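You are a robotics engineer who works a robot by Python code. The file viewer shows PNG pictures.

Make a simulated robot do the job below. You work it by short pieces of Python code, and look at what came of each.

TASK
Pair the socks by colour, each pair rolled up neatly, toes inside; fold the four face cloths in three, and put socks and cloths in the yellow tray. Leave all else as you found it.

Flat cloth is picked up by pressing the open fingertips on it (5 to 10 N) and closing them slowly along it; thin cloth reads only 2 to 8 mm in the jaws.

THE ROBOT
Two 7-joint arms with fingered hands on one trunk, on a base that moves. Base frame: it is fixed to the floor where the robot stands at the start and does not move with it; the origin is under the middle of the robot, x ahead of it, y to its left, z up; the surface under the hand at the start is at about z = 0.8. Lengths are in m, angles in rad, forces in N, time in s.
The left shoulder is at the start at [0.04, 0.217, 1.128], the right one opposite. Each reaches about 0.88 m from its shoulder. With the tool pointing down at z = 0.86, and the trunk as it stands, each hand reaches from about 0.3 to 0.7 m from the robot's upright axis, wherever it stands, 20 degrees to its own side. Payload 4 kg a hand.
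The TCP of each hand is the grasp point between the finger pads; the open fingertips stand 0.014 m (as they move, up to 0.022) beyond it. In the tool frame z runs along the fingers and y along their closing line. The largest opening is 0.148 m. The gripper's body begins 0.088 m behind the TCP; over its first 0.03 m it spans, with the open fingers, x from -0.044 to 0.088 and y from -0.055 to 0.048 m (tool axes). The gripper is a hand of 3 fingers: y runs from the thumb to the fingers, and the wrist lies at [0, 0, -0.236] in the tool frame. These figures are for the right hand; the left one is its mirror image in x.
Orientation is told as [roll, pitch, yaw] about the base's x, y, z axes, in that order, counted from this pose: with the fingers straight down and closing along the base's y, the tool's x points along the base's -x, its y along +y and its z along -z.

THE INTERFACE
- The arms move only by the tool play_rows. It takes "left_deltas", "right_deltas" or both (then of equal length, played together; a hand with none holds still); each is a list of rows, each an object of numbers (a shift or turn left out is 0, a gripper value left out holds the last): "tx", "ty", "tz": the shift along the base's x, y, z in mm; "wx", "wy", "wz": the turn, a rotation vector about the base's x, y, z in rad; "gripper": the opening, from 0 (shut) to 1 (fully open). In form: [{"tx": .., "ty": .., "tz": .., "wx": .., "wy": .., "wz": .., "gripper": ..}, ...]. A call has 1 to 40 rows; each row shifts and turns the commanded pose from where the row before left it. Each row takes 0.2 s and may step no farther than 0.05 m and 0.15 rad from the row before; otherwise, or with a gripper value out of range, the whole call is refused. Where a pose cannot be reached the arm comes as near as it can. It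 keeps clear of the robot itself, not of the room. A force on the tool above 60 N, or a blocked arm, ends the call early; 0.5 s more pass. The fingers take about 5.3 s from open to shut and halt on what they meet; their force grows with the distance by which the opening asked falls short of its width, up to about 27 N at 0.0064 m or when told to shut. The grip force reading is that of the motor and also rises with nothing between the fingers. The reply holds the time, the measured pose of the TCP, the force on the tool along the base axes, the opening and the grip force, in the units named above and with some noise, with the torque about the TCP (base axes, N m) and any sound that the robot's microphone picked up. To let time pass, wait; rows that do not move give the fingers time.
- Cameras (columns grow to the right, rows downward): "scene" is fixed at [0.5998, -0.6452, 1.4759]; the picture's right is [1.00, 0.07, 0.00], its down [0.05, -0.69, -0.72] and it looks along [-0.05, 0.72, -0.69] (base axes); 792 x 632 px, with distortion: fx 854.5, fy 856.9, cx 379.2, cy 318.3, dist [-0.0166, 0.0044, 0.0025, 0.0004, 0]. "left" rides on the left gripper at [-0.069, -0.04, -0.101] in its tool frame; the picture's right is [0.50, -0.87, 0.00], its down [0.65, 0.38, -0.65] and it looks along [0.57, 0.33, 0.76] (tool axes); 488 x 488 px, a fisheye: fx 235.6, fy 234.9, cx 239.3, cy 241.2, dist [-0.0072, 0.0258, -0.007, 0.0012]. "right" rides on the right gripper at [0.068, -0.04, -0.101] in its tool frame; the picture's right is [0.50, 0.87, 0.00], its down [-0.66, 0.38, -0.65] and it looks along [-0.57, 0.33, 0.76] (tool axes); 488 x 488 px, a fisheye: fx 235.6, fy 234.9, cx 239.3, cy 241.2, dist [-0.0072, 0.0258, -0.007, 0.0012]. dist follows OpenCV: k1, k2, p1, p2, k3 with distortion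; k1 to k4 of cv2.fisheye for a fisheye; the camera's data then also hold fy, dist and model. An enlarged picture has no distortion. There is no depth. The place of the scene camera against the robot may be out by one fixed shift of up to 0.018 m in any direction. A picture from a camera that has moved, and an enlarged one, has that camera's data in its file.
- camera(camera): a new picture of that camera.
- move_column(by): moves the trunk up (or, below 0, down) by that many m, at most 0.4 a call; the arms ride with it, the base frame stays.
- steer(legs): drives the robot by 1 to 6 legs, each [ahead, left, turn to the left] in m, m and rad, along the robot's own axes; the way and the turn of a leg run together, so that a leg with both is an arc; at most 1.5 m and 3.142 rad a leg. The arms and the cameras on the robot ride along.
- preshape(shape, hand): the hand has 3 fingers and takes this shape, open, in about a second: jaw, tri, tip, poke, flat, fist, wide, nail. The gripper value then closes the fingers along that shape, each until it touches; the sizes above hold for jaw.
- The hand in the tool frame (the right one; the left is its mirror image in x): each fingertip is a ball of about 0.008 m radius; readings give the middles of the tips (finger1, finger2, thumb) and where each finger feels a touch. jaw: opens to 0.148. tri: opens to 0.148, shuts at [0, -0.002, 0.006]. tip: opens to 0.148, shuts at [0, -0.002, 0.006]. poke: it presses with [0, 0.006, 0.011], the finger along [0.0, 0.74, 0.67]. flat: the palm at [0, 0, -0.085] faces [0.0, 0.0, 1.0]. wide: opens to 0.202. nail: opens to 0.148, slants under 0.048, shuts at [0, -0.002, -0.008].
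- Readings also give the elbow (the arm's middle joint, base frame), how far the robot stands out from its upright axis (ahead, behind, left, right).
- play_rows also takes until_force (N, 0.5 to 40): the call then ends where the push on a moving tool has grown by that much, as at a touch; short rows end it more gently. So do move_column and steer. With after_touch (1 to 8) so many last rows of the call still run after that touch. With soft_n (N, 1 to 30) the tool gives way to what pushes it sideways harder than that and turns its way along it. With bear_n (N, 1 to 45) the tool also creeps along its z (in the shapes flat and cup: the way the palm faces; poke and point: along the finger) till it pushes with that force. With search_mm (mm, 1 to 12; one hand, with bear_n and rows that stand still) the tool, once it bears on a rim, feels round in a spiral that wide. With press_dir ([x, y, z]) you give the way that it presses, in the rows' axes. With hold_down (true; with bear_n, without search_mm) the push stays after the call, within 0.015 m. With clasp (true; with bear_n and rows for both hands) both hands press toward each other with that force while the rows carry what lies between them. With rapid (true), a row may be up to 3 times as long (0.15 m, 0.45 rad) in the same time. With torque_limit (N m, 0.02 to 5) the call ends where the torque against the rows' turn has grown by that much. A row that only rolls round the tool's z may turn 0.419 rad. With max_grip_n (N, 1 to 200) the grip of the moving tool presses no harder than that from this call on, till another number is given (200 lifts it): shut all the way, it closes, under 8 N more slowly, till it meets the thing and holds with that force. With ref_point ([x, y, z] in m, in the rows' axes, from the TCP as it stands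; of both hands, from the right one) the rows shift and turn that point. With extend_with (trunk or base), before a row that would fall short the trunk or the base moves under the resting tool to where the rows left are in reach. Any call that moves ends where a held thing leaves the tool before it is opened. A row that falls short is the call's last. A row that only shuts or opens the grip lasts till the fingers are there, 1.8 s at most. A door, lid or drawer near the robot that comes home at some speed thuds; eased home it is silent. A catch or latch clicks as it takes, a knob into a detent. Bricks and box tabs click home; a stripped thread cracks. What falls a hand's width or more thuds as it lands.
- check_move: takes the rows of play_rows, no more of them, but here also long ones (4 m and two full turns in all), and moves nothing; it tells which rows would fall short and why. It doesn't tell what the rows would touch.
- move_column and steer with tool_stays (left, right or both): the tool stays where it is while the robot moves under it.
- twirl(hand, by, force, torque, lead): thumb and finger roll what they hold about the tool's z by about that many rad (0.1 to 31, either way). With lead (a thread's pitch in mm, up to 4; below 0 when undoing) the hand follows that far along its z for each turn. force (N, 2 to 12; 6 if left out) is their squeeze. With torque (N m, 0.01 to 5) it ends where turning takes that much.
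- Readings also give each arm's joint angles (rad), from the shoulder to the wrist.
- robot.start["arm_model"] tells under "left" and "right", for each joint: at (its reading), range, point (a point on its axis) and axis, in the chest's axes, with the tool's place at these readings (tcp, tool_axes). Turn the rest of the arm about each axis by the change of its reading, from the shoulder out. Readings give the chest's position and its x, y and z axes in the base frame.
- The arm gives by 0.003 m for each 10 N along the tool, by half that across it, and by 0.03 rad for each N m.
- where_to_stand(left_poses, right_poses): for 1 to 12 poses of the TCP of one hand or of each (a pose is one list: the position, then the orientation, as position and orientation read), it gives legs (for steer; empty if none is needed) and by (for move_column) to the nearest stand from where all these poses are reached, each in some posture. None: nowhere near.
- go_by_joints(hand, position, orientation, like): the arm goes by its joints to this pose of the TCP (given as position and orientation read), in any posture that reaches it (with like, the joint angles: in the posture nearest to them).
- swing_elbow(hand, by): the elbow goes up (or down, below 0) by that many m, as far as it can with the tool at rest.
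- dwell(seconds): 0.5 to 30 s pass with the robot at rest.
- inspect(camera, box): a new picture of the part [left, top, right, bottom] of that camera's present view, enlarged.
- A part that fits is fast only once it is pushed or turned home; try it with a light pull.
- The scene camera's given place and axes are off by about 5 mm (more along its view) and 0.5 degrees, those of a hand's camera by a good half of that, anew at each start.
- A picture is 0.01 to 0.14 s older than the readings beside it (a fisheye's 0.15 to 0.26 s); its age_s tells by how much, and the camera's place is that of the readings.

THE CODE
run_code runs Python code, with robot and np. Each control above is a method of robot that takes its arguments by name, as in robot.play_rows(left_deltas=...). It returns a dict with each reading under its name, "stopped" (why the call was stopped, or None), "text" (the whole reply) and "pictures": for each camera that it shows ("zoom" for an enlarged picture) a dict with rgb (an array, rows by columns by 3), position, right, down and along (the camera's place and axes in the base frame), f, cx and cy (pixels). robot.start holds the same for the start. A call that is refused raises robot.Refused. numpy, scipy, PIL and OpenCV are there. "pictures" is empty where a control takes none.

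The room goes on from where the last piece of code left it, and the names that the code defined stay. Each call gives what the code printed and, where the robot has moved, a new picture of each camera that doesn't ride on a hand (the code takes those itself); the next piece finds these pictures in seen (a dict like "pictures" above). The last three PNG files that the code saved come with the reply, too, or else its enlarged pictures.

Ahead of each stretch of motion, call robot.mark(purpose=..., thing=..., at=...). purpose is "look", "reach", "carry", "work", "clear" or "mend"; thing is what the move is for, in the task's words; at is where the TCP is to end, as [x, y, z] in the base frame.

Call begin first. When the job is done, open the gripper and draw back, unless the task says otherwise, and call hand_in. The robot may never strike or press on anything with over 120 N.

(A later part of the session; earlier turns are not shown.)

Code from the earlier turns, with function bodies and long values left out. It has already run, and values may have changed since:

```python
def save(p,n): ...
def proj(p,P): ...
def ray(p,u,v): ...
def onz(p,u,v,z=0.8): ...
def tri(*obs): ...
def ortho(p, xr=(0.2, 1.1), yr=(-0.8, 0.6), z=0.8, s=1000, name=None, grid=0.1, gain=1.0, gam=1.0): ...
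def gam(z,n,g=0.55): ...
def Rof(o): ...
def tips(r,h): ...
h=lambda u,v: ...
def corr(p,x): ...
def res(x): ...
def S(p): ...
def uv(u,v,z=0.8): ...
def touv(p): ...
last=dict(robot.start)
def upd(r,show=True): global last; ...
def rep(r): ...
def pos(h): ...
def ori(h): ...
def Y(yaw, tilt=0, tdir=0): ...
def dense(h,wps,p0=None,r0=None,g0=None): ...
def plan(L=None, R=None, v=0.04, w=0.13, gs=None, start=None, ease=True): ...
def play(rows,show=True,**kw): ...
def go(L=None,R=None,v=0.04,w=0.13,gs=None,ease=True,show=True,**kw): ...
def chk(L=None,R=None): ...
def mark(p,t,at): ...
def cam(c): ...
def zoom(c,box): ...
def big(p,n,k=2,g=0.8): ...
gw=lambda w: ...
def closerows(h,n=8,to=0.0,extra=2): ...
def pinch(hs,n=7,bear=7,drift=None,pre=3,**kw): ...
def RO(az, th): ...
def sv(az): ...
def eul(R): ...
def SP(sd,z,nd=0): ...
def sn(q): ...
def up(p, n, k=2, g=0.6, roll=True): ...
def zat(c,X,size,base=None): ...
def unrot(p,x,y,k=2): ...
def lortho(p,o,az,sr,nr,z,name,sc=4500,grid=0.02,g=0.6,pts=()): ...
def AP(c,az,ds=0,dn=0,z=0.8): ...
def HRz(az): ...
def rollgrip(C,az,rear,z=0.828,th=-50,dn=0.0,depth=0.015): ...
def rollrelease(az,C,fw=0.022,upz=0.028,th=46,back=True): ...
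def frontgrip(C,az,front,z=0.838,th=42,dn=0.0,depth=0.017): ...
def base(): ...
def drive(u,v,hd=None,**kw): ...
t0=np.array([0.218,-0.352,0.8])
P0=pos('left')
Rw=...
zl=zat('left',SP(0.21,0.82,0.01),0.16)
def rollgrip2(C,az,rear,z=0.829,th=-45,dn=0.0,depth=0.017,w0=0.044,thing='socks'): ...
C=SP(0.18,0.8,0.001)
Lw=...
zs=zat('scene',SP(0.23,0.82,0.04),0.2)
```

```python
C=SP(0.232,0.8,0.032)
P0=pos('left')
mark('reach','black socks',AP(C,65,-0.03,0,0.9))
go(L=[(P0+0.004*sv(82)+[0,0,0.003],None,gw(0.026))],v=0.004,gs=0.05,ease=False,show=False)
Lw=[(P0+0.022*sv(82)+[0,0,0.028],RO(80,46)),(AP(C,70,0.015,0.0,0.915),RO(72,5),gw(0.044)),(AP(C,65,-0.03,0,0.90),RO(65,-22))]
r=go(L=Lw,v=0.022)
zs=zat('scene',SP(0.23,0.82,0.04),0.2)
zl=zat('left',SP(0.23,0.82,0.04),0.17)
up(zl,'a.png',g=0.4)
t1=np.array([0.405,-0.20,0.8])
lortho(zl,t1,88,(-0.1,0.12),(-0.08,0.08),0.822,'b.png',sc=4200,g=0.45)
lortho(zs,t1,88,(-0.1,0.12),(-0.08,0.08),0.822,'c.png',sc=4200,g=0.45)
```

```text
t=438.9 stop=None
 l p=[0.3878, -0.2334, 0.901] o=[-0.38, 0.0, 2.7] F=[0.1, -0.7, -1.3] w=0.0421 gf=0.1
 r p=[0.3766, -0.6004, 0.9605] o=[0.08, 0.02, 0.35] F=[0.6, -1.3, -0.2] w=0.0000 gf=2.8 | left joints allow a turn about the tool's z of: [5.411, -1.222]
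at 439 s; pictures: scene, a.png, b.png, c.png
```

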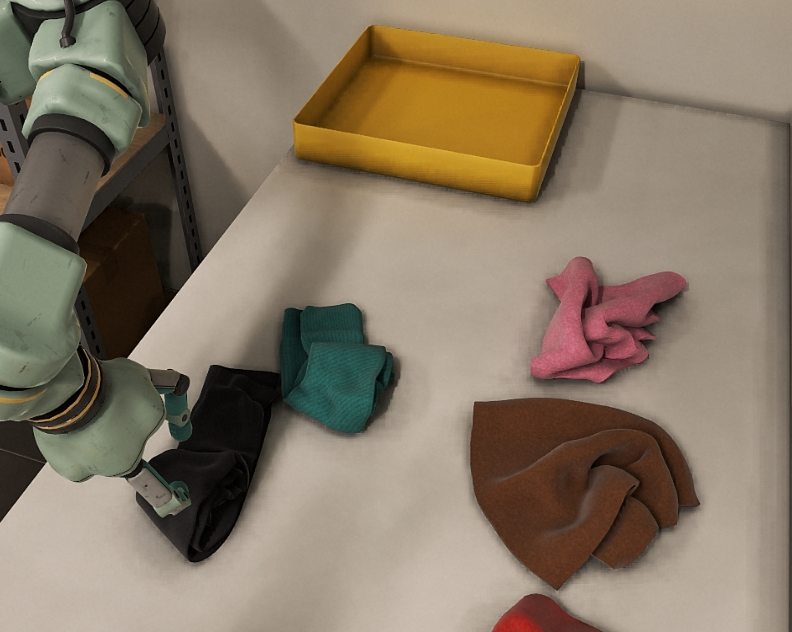

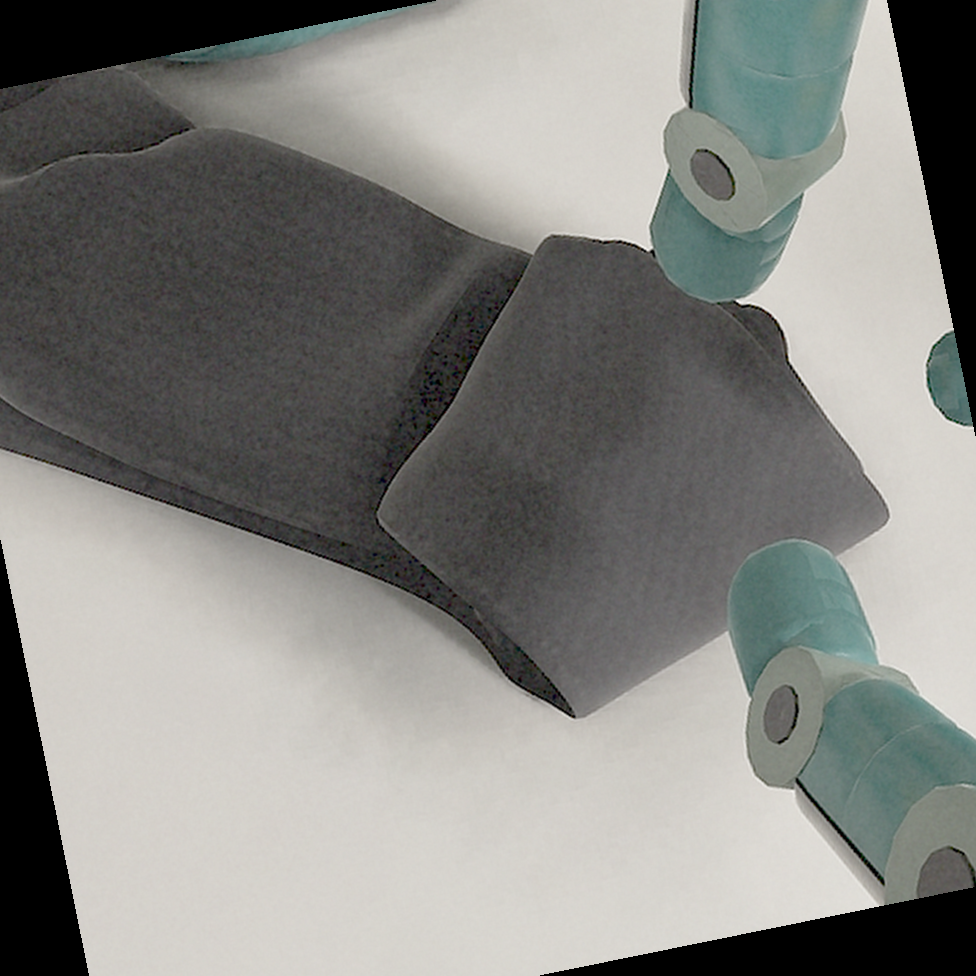

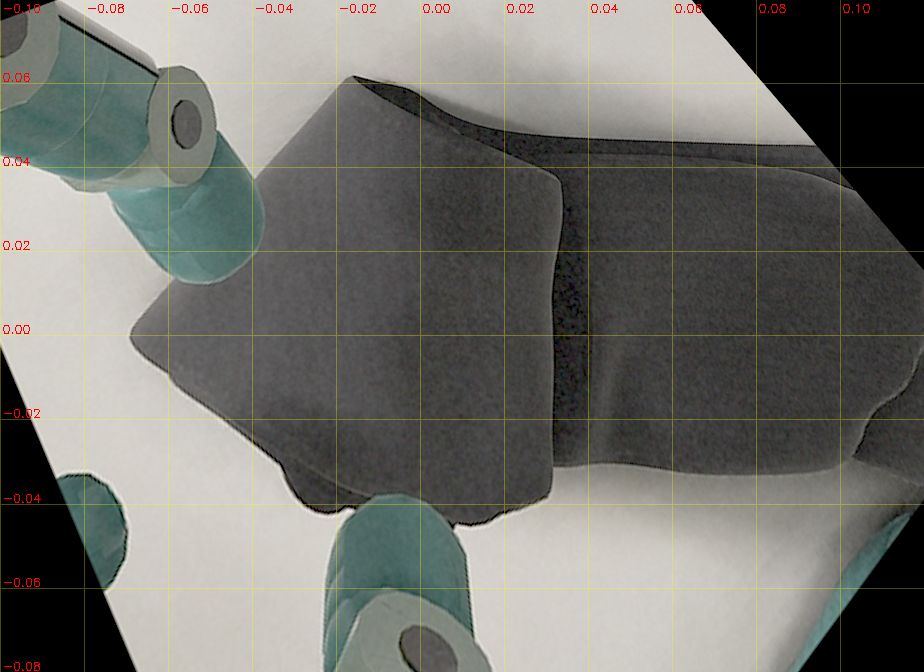

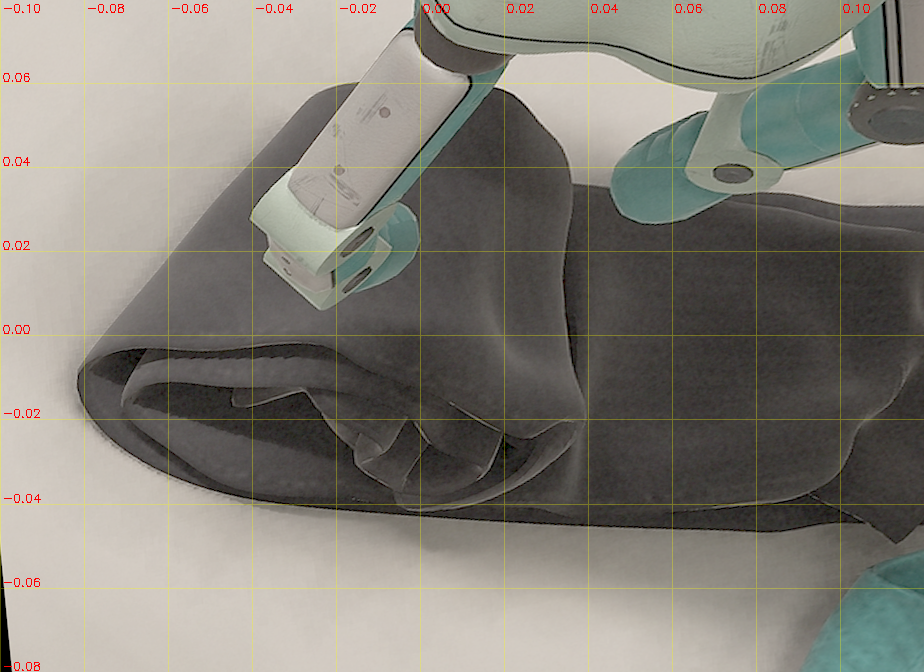

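```python
TP=lambda a,z,n=0.0: AP(t1,88,a,n,z)
C=TP(-0.058,0.8,0.011)
rollgrip2(C,58,0.0,z=0.828,depth=0.022,thing='black socks')
up(zat('left',TP(-0.03,0.82),0.15),'b.png',g=0.4)
zs=zat('scene',TP(0,0.82),0.2)
lortho(zs,t1,88,(-0.1,0.12),(-0.08,0.08),0.822,'c.png',sc=4200,g=0.45)
print(pos('left'),last['left_fingertips'])
```

```text
t=443.9 stop=None
 l p=[0.4034, -0.2389, 0.8202] o=[-0.78, -0.0, 2.58] F=[-0.8, -2.1, -1.8] w=0.0200 gf=27.0
 r p=[0.3765, -0.6009, 0.9601] o=[0.08, 0.02, 0.35] F=[0.6, -1.7, 0.2] w=0.0000 gf=2.7 | left joints allow a turn about the tool's z of: [5.585, -0.873]
[ 0.4034 -0.2389  0.8202] [[-0.0069, 0.0039, 0.0014], [0.008, 0.0038, 0.0017], [-0.0003, -0.0101, 0.0016]]
at 446 s; pictures: scene, b.png, c.png
```

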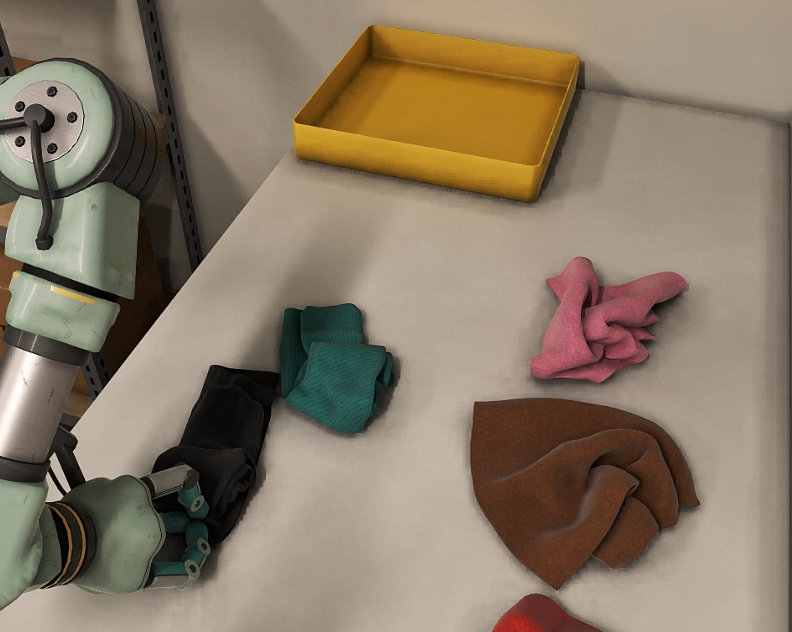

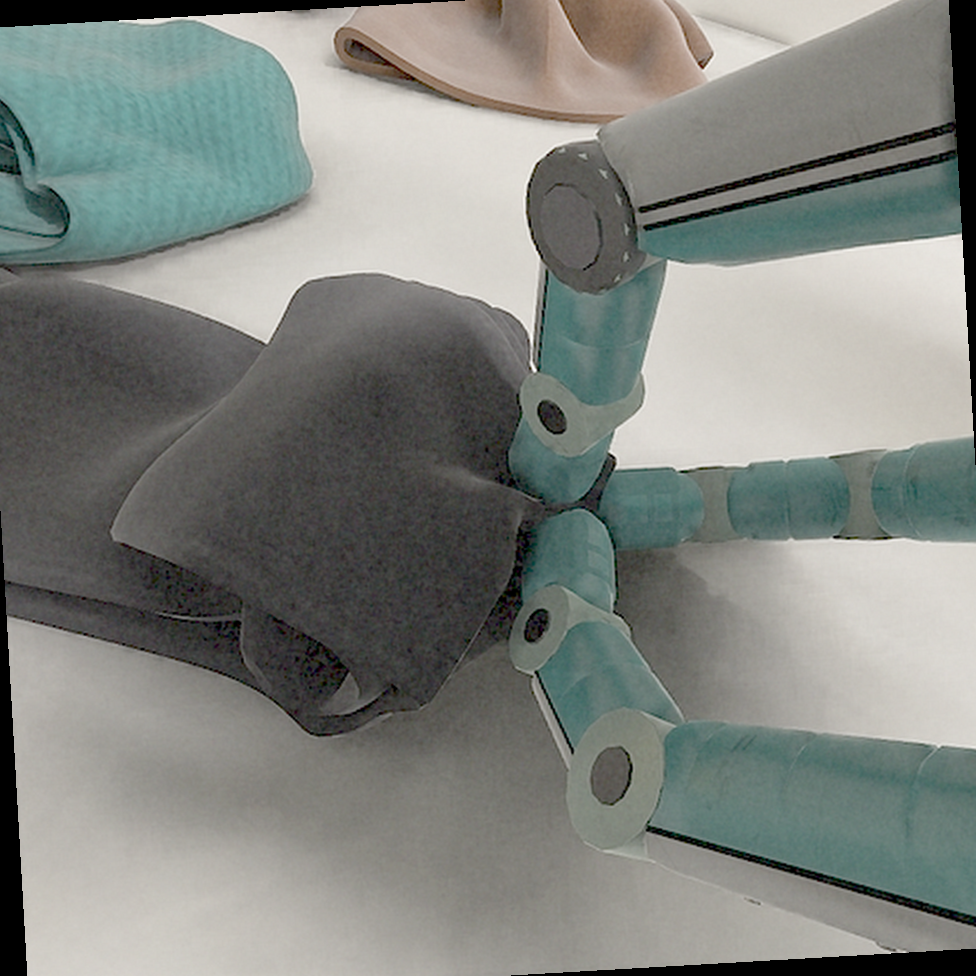

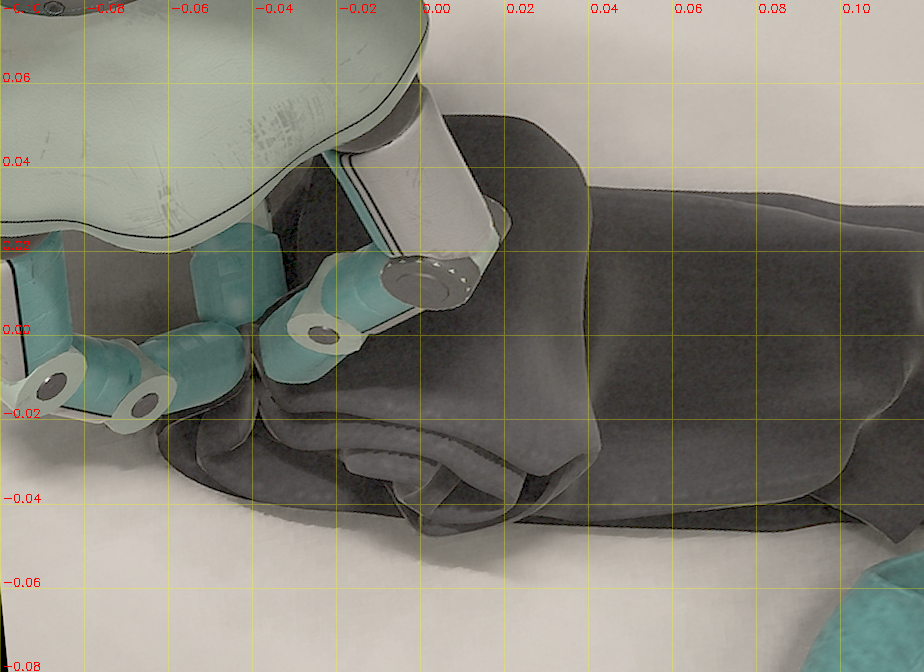

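```python
mark('work','black socks',TP(0.098,0.839,-0.008))
Lw=[(TP(-0.037,0.826,-0.001),RO(60,-43)),(TP(-0.026,0.854,-0.003),RO(68,-20)),(TP(0.005,0.877,-0.005),RO(80,8)),(TP(0.05,0.876,-0.007),RO(91,34)),(TP(0.086,0.854,-0.008),RO(97,52)),(TP(0.097,0.839,-0.008),RO(98,56))]
r=go(L=Lw,v=0.016)
zs=zat('scene',TP(0.06,0.82),0.2)
up(zat('left',TP(0.06,0.82),0.14),'b.png',g=0.4)
big(zs,'a.png',k=1,g=0.45)
lortho(zs,t1,88,(-0.04,0.18),(-0.08,0.08),0.822,'c.png',sc=4200,g=0.45)
```

```text
t=451.0 stop=None
 l p=[0.416, -0.1035, 0.8389] o=[0.97, 0.0, -3.01] F=[0.5, 1.2, 0.9] w=0.0193 gf=27.7
 r p=[0.3768, -0.5997, 0.9605] o=[0.08, 0.02, 0.35] F=[0.5, -1.5, 0.1] w=0.0000 gf=3.5 | left joints allow a turn about the tool's z of: [4.189, -1.745]
at 451 s; pictures: scene, b.png, a.png, c.png
```

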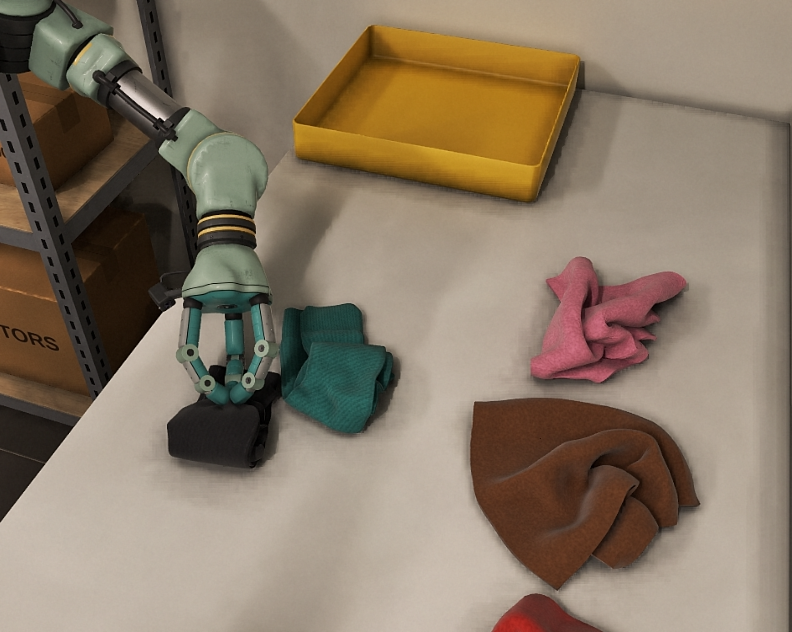

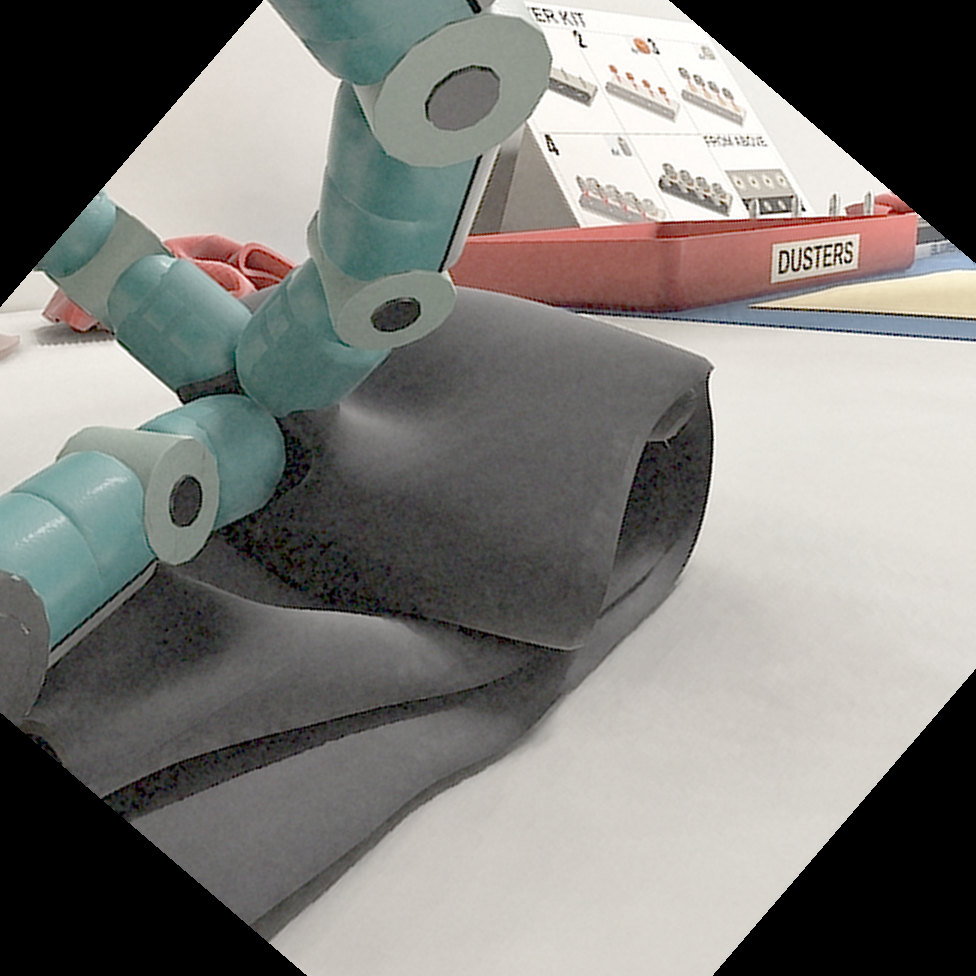

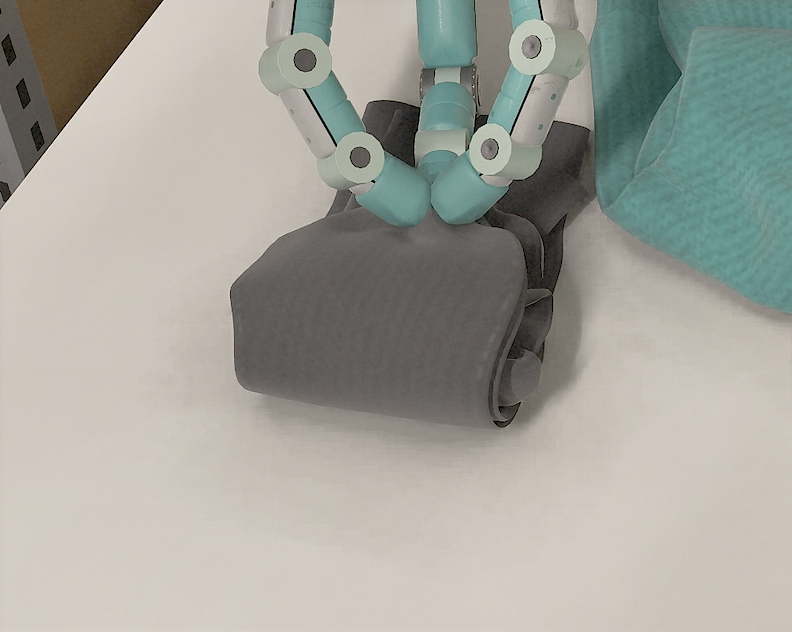

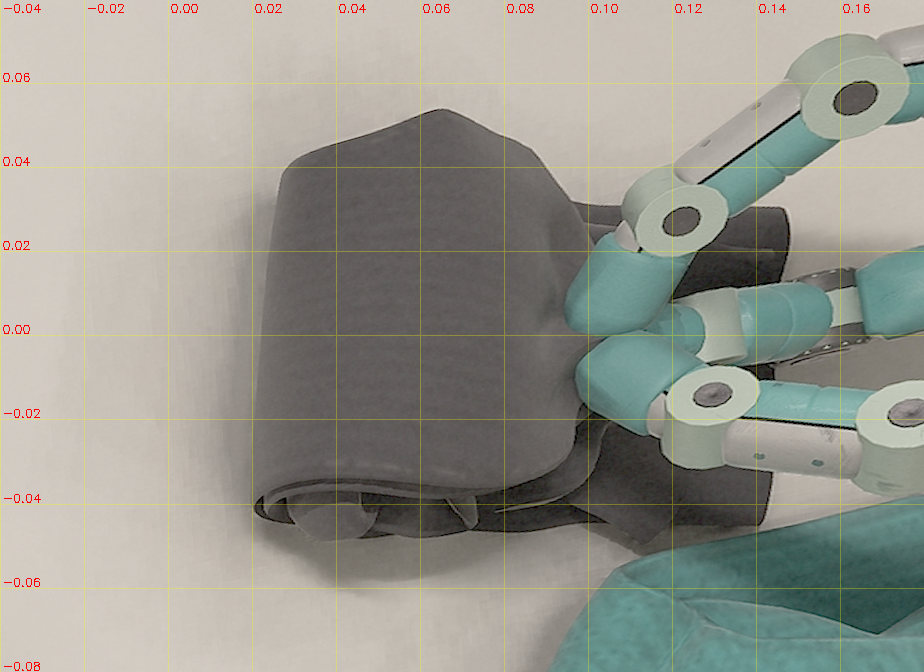

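```python
P0=pos('left')
mark('reach','black socks',TP(0.02,0.9))
go(L=[(P0+0.004*sv(98)+[0,0,0.003],None,gw(0.028))],v=0.004,gs=0.05,ease=False,show=False)
Lw=[(P0+0.022*sv(98)+[0,0,0.03],RO(97,46)),(TP(0.075,0.92),RO(92,5),gw(0.044)),(TP(0.02,0.905),RO(88,-22))]
r=go(L=Lw,v=0.022)
zs=zat('scene',TP(0.06,0.82),0.2)
zl=zat('left',TP(0.06,0.82),0.17)
up(zl,'a.png',g=0.4)
lortho(zl,t1,88,(-0.04,0.18),(-0.08,0.08),0.822,'b.png',sc=4200,g=0.45)
big(zs,'c.png',k=1,g=0.45)
```

```text
t=456.3 stop=None
 l p=[0.4061, -0.1799, 0.9043] o=[-0.38, 0.0, 3.1] F=[0.2, -1.2, -1.3] w=0.0424 gf=0.0
 r p=[0.3767, -0.6001, 0.9605] o=[0.08, 0.02, 0.35] F=[0.7, -0.8, -0.2] w=0.0000 gf=3.6 | left joints allow a turn about the tool's z of: [5.411, -1.222]
at 456 s; pictures: scene, a.png, b.png, c.png
```

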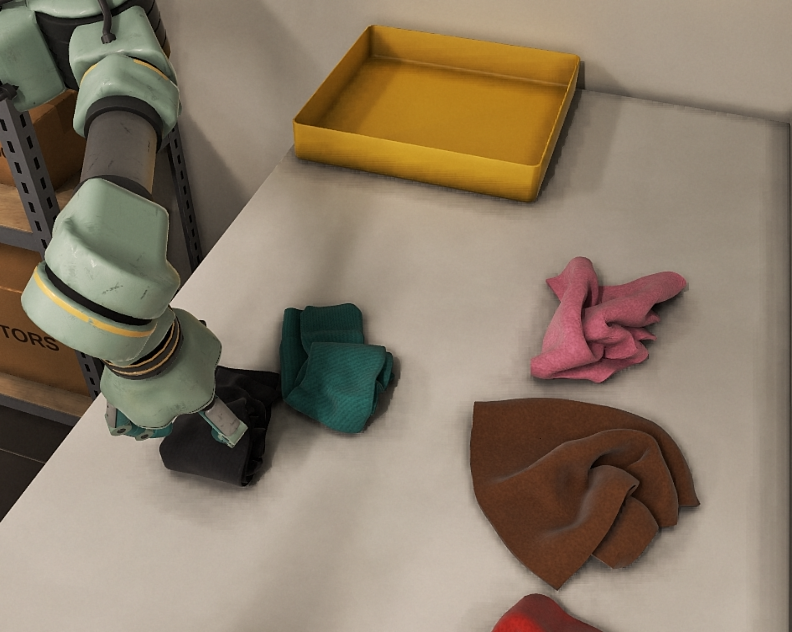

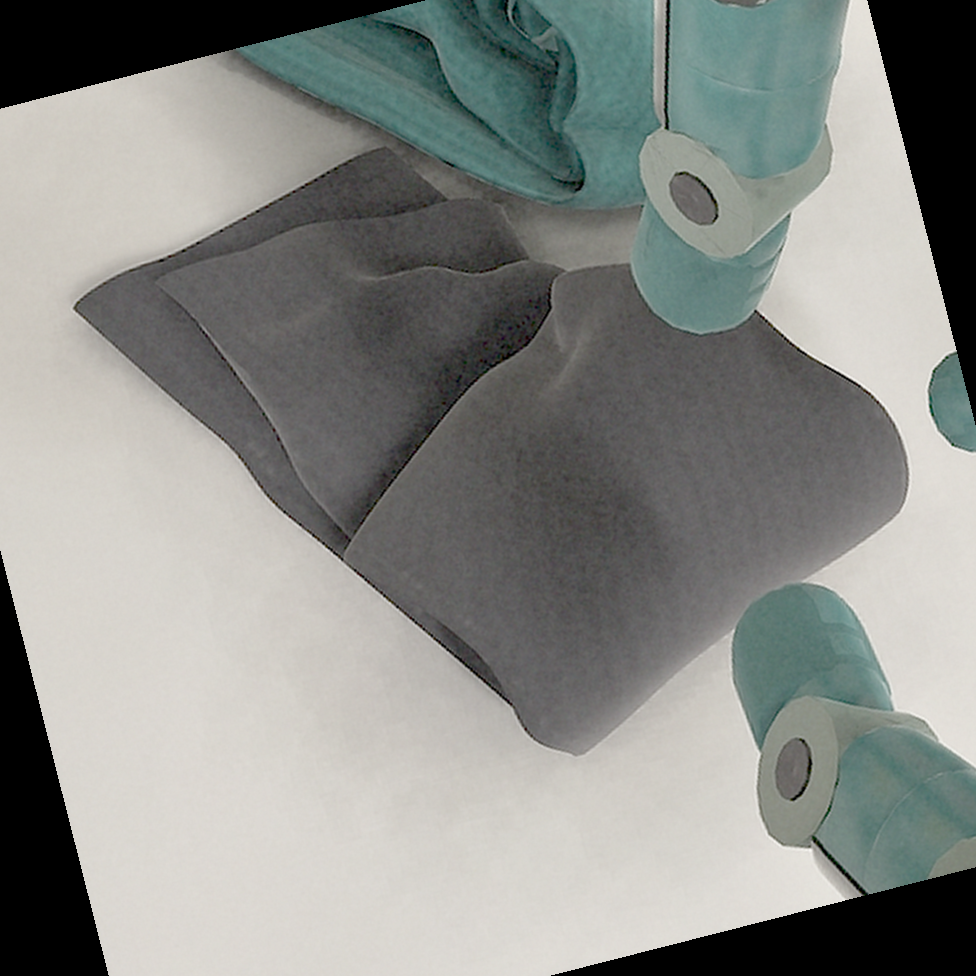

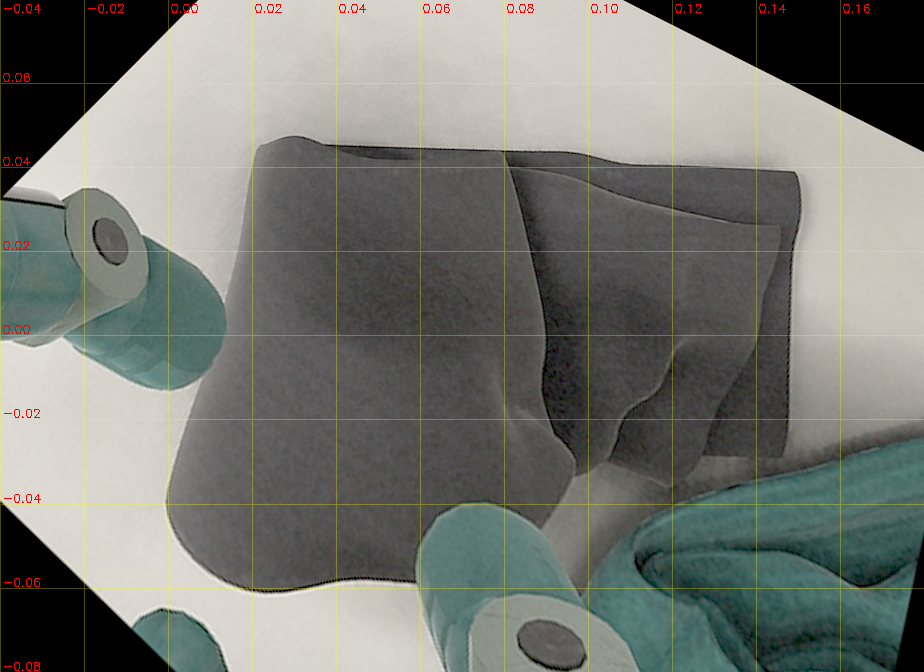

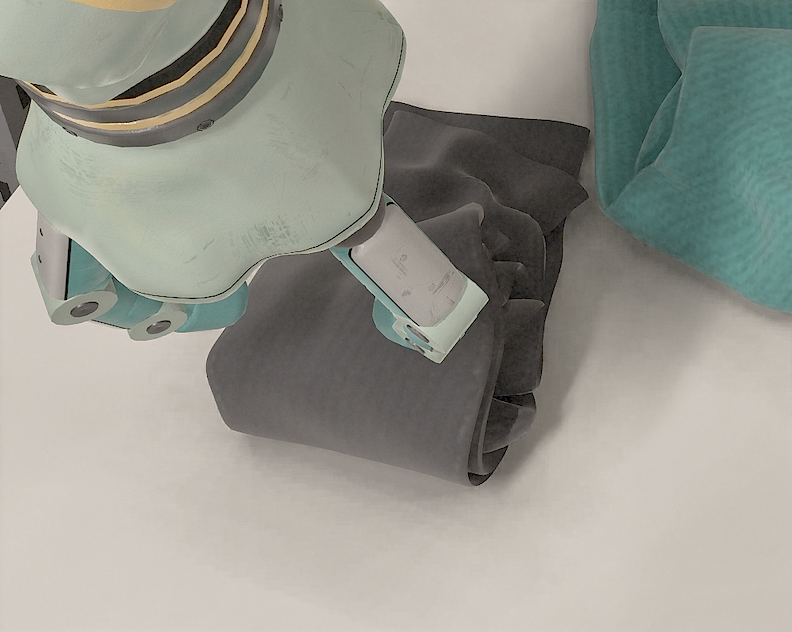

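```python
C=TP(0.012,0.8,-0.003)
rollgrip2(C,83,0.0,z=0.831,depth=0.018,thing='black socks')
print(pos('left'),last['left_fingertips'])
up(zat('left',TP(0.05,0.82),0.15),'b.png',g=0.4)
```

```text
t=461.3 stop=None
 l p=[0.4105, -0.1706, 0.8233] o=[-0.78, 0.0, 3.02] F=[0.2, -2.9, -1.6] w=0.0218 gf=27.1
 r p=[0.3765, -0.6008, 0.9604] o=[0.08, 0.02, 0.35] F=[0.5, -0.9, -0.6] w=0.0000 gf=2.9 | left joints allow a turn about the tool's z of: [5.411, -1.047]
[ 0.4105 -0.1706  0.8233] [[-0.0084, 0.0057, 0.0017], [0.0073, 0.0036, 0.0008], [-0.0007, -0.0129, 0.0026]]
at 463 s; pictures: scene, b.png
```

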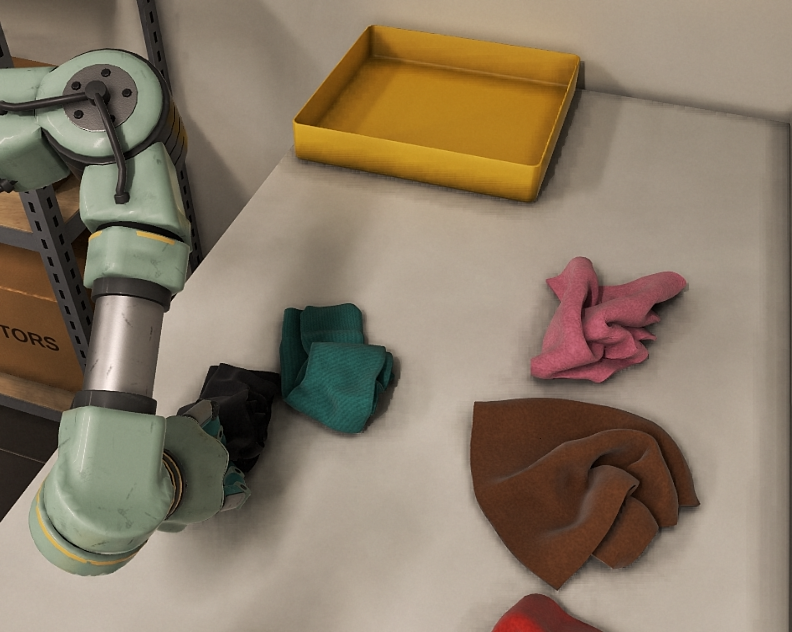

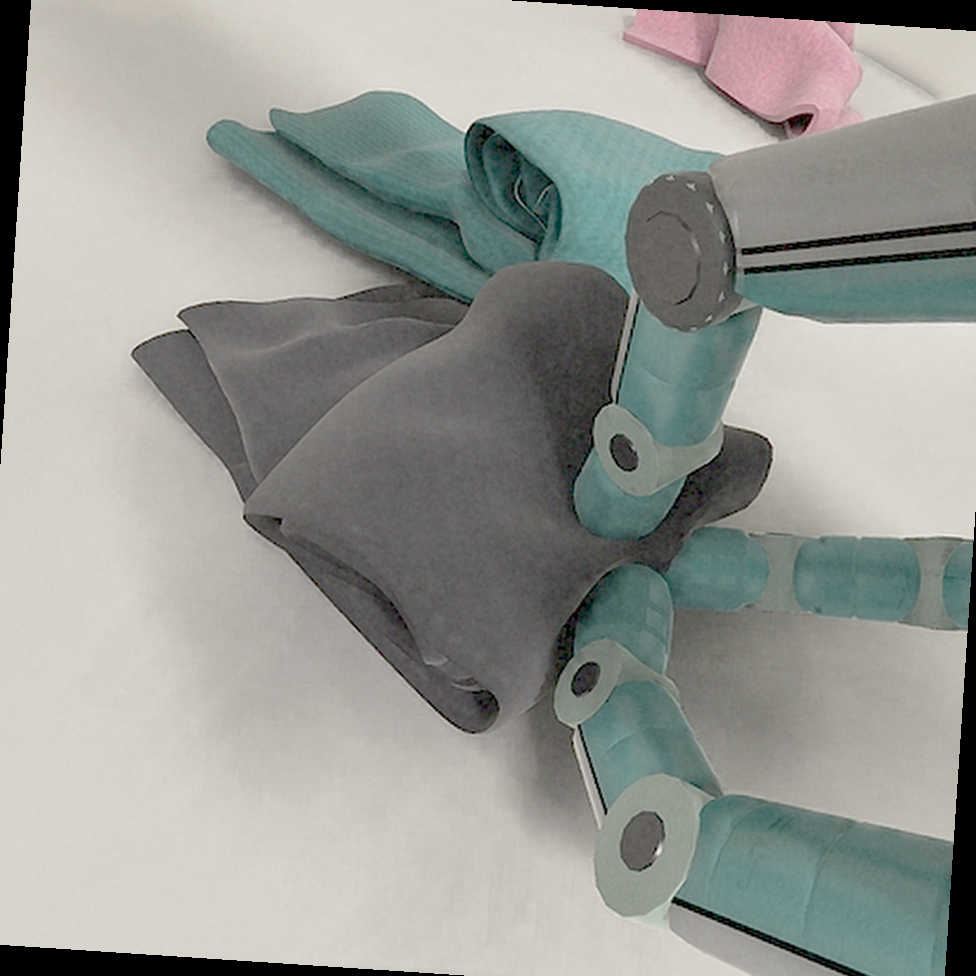

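```python
mark('work','black socks',TP(0.075,0.84,0.0))
Lw=[(TP(0.0,0.826,-0.002),RO(84,-42)),(TP(-0.05,0.827,0.001),RO(86,-40)),(TP(-0.07,0.829,0.002),RO(86,-39)),(TP(-0.060,0.856,0.002),RO(87,-18)),(TP(-0.026,0.879,0.002),RO(88,8))]
print(chk(Lw,None))
r=go(L=Lw,v=0.018)
zs=zat('scene',TP(-0.02,0.83),0.22)
up(zat('left',TP(-0.01,0.83),0.15),'b.png',g=0.4)
big(zs,'a.png',k=1,g=0.45)
```

```text
every row is in reach
left fingertips at the last pose, as now bent (base frame): [[0.394, -0.23, 0.878], [0.409, -0.23, 0.878], [0.403, -0.213, 0.874]]
{'stopped': None, 'text': 'every row is in reach\nleft fingertips at the last pose, as now bent (base frame): [[0.394, -0.23, 0.878], [0.409, -0.23, 0.878], [0.403, -0.213, 0.874]]', 'every row is in reach': '', 'left fingertips at the last pose, as now bent (base frame)': [[0.394, -0.23, 0.878], [0.409, -0.23, 0.878], [0.403, -0.213, 0.874]], 'pictures': {}}
t=466.4 stop=None
 l p=[0.4028, -0.2251, 0.8783] o=[0.14, 0.0, 3.1] F=[0.4, 0.1, -1.1] w=0.0203 gf=26.5
 r p=[0.377, -0.6001, 0.9603] o=[0.08, 0.02, 0.35] F=[1.2, -1.4, -0.6] w=0.0000 gf=2.9 | left joints allow a turn about the tool's z of: [5.411, -1.222]
at 467 s; pictures: scene, b.png, a.png
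```

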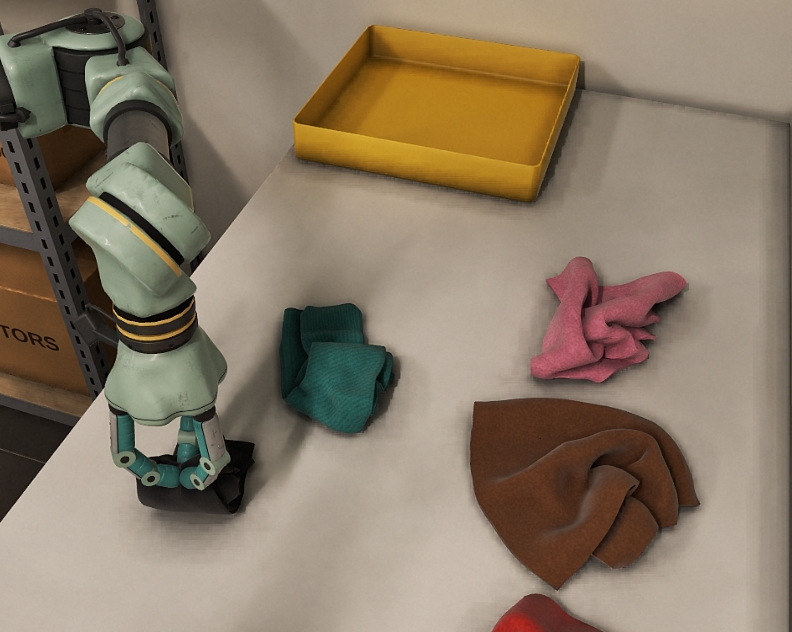

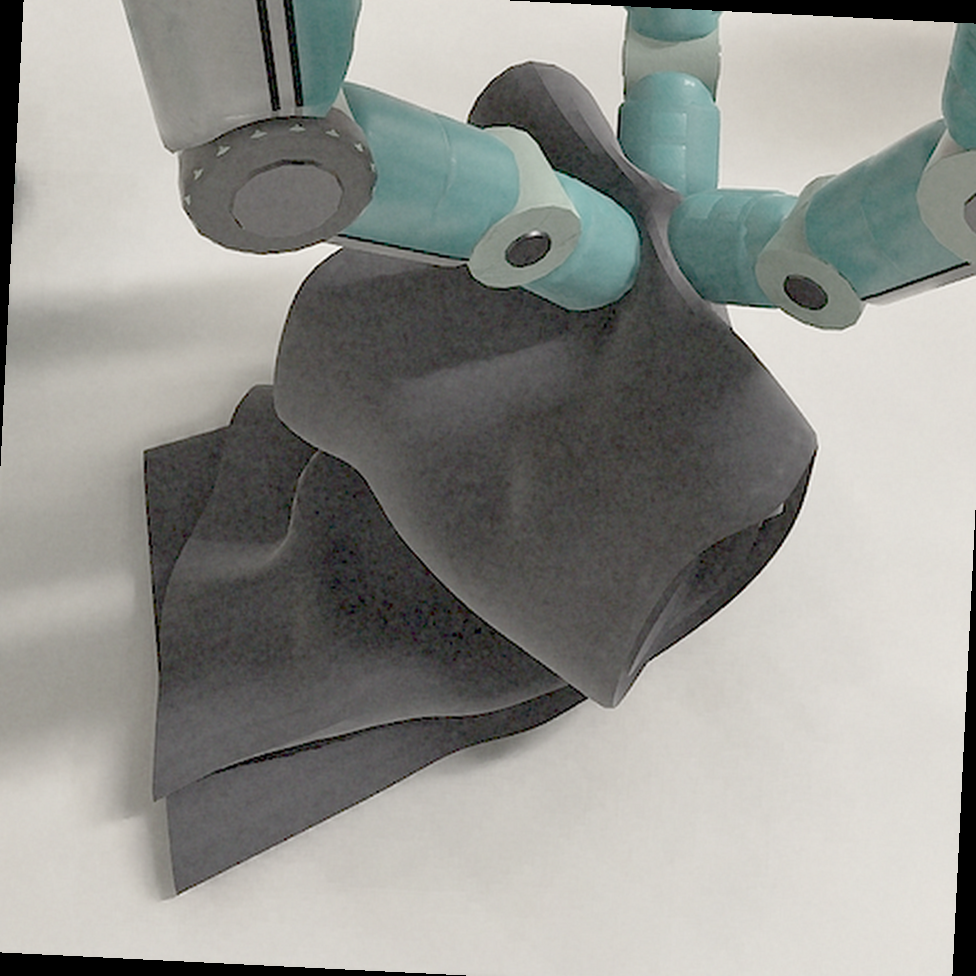

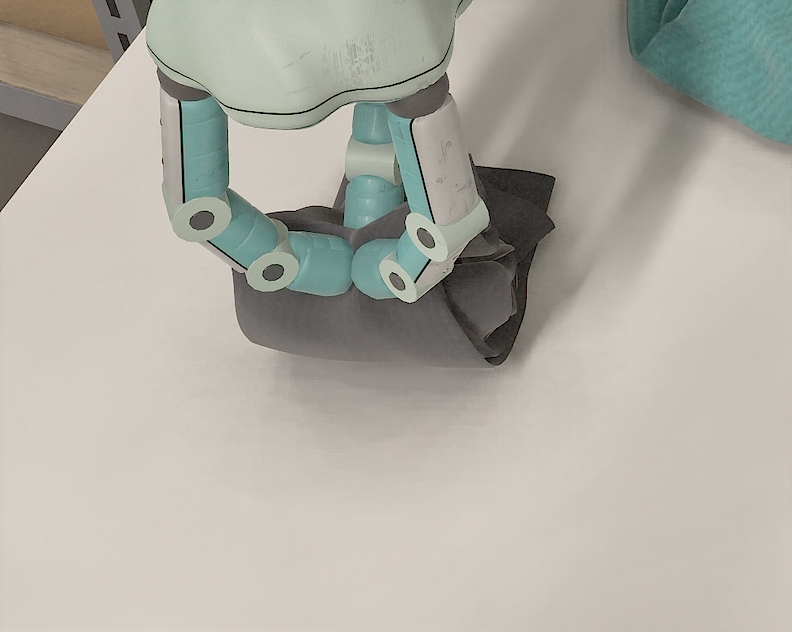

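```python
q=onz(zs,555,178,0.805); print('cuff corner',(q-t1)@sv(88),(q-t1)@sv(178))
Lw=[(TP(0.02,0.877,0.001),RO(89,33)),(TP(0.056,0.858,0.0),RO(90,51)),(TP(0.072,0.840,0.0),RO(90,56))]
r=go(L=Lw,v=0.016)
zs=zat('scene',TP(0.03,0.83),0.2)
up(zat('left',TP(0.04,0.825),0.14),'b.png',g=0.4)
big(zs,'a.png',k=1,g=0.45)
lortho(zs,t1,88,(-0.06,0.16),(-0.08,0.08),0.822,'c.png',sc=4200,g=0.45)
```

```text
cuff corner 0.06139222042843554 -0.033255593275809715
t=469.4 stop=None
 l p=[0.4073, -0.1278, 0.8402] o=[0.98, 0.0, -3.14] F=[-0.2, 1.2, 0.9] w=0.0196 gf=26.6
 r p=[0.3768, -0.5996, 0.9606] o=[0.08, 0.02, 0.35] F=[1.2, -0.8, -0.3] w=0.0001 gf=3.2 | left joints allow a turn about the tool's z of: [4.363, -1.745]
at 470 s; pictures: scene, b.png, a.png, c.png
```

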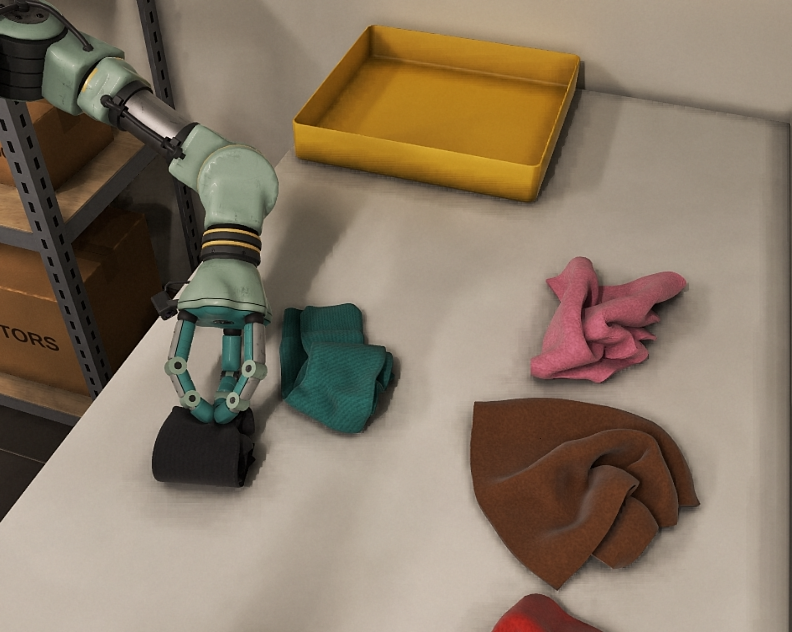

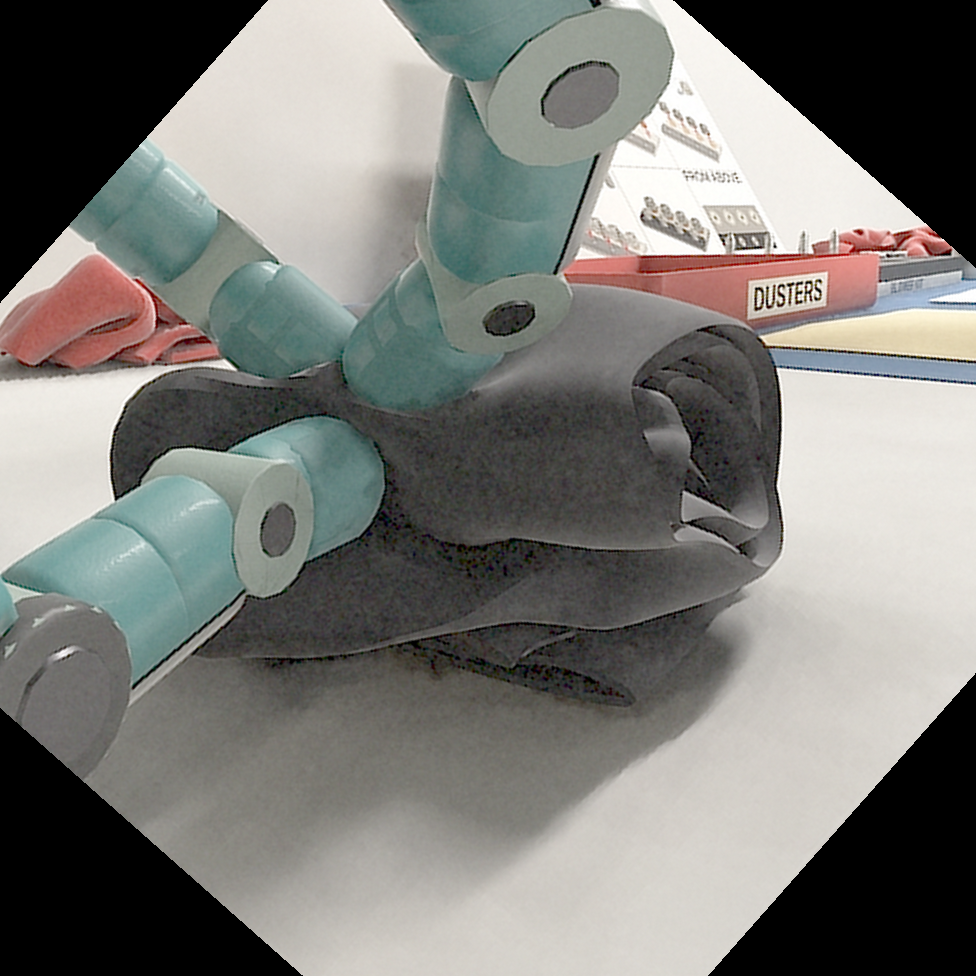

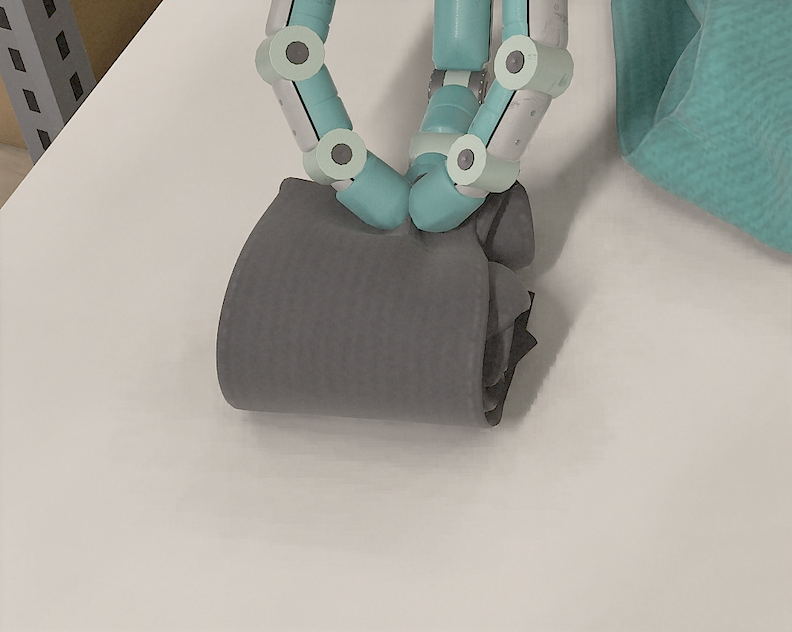

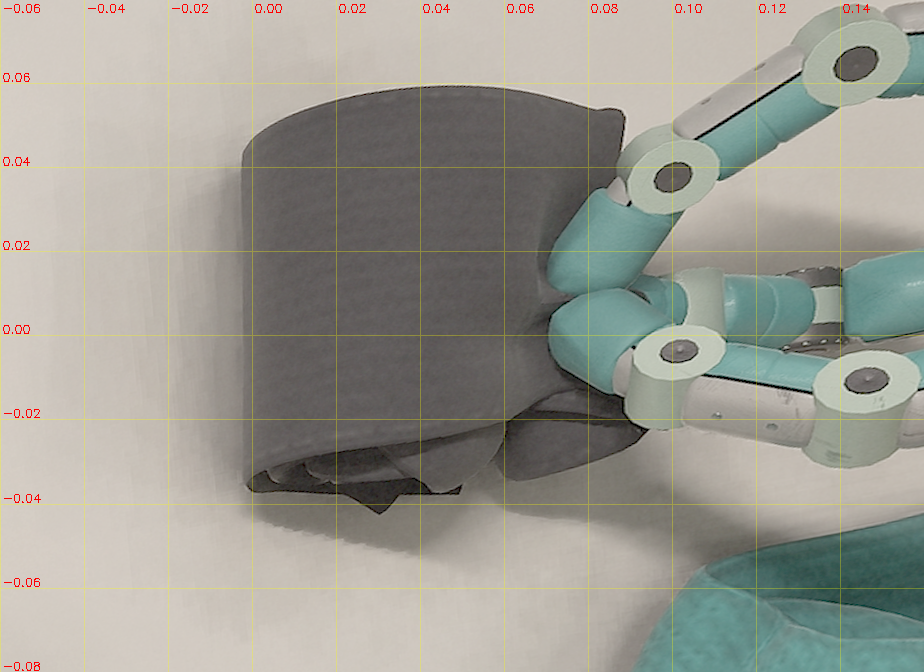

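```python
P0=pos('left')
mark('reach','black socks',TP(0.035,0.90,-0.018))
go(L=[(P0+0.004*sv(90)+[0,0,0.001],None,gw(0.03))],v=0.004,gs=0.05,ease=False,show=False)
Lw=[(P0+0.024*sv(90)+[0,0,0.022],RO(90,50),gw(0.036)),(TP(0.085,0.905,-0.008),RO(102,25),gw(0.075)),(TP(0.038,0.91,-0.018),Y(208),gw(0.125))]
r=go(L=Lw,v=0.02,gs=0.06)
zs=zat('scene',TP(0.035,0.82),0.2)
zl=zat('left',TP(0.035,0.825),0.17)
up(zl,'a.png',g=0.4)
lortho(zl,t1,88,(-0.06,0.16),(-0.08,0.08),0.825,'b.png',sc=4200,g=0.45)
big(zs,'c.png',k=1,g=0.45)
```

```text
t=475.4 stop=None
 l p=[0.425, -0.1628, 0.9107] o=[-0.0, -0.0, -2.65] F=[1.1, -0.1, 0.4] w=0.1240 gf=0.0
 r p=[0.3767, -0.5996, 0.9607] o=[0.08, 0.02, 0.35] F=[0.9, 0.4, -0.3] w=0.0001 gf=3.4 | left joints allow a turn about the tool's z of: [5.585, -0.873]
at 475 s; pictures: scene, a.png, b.png, c.png
```

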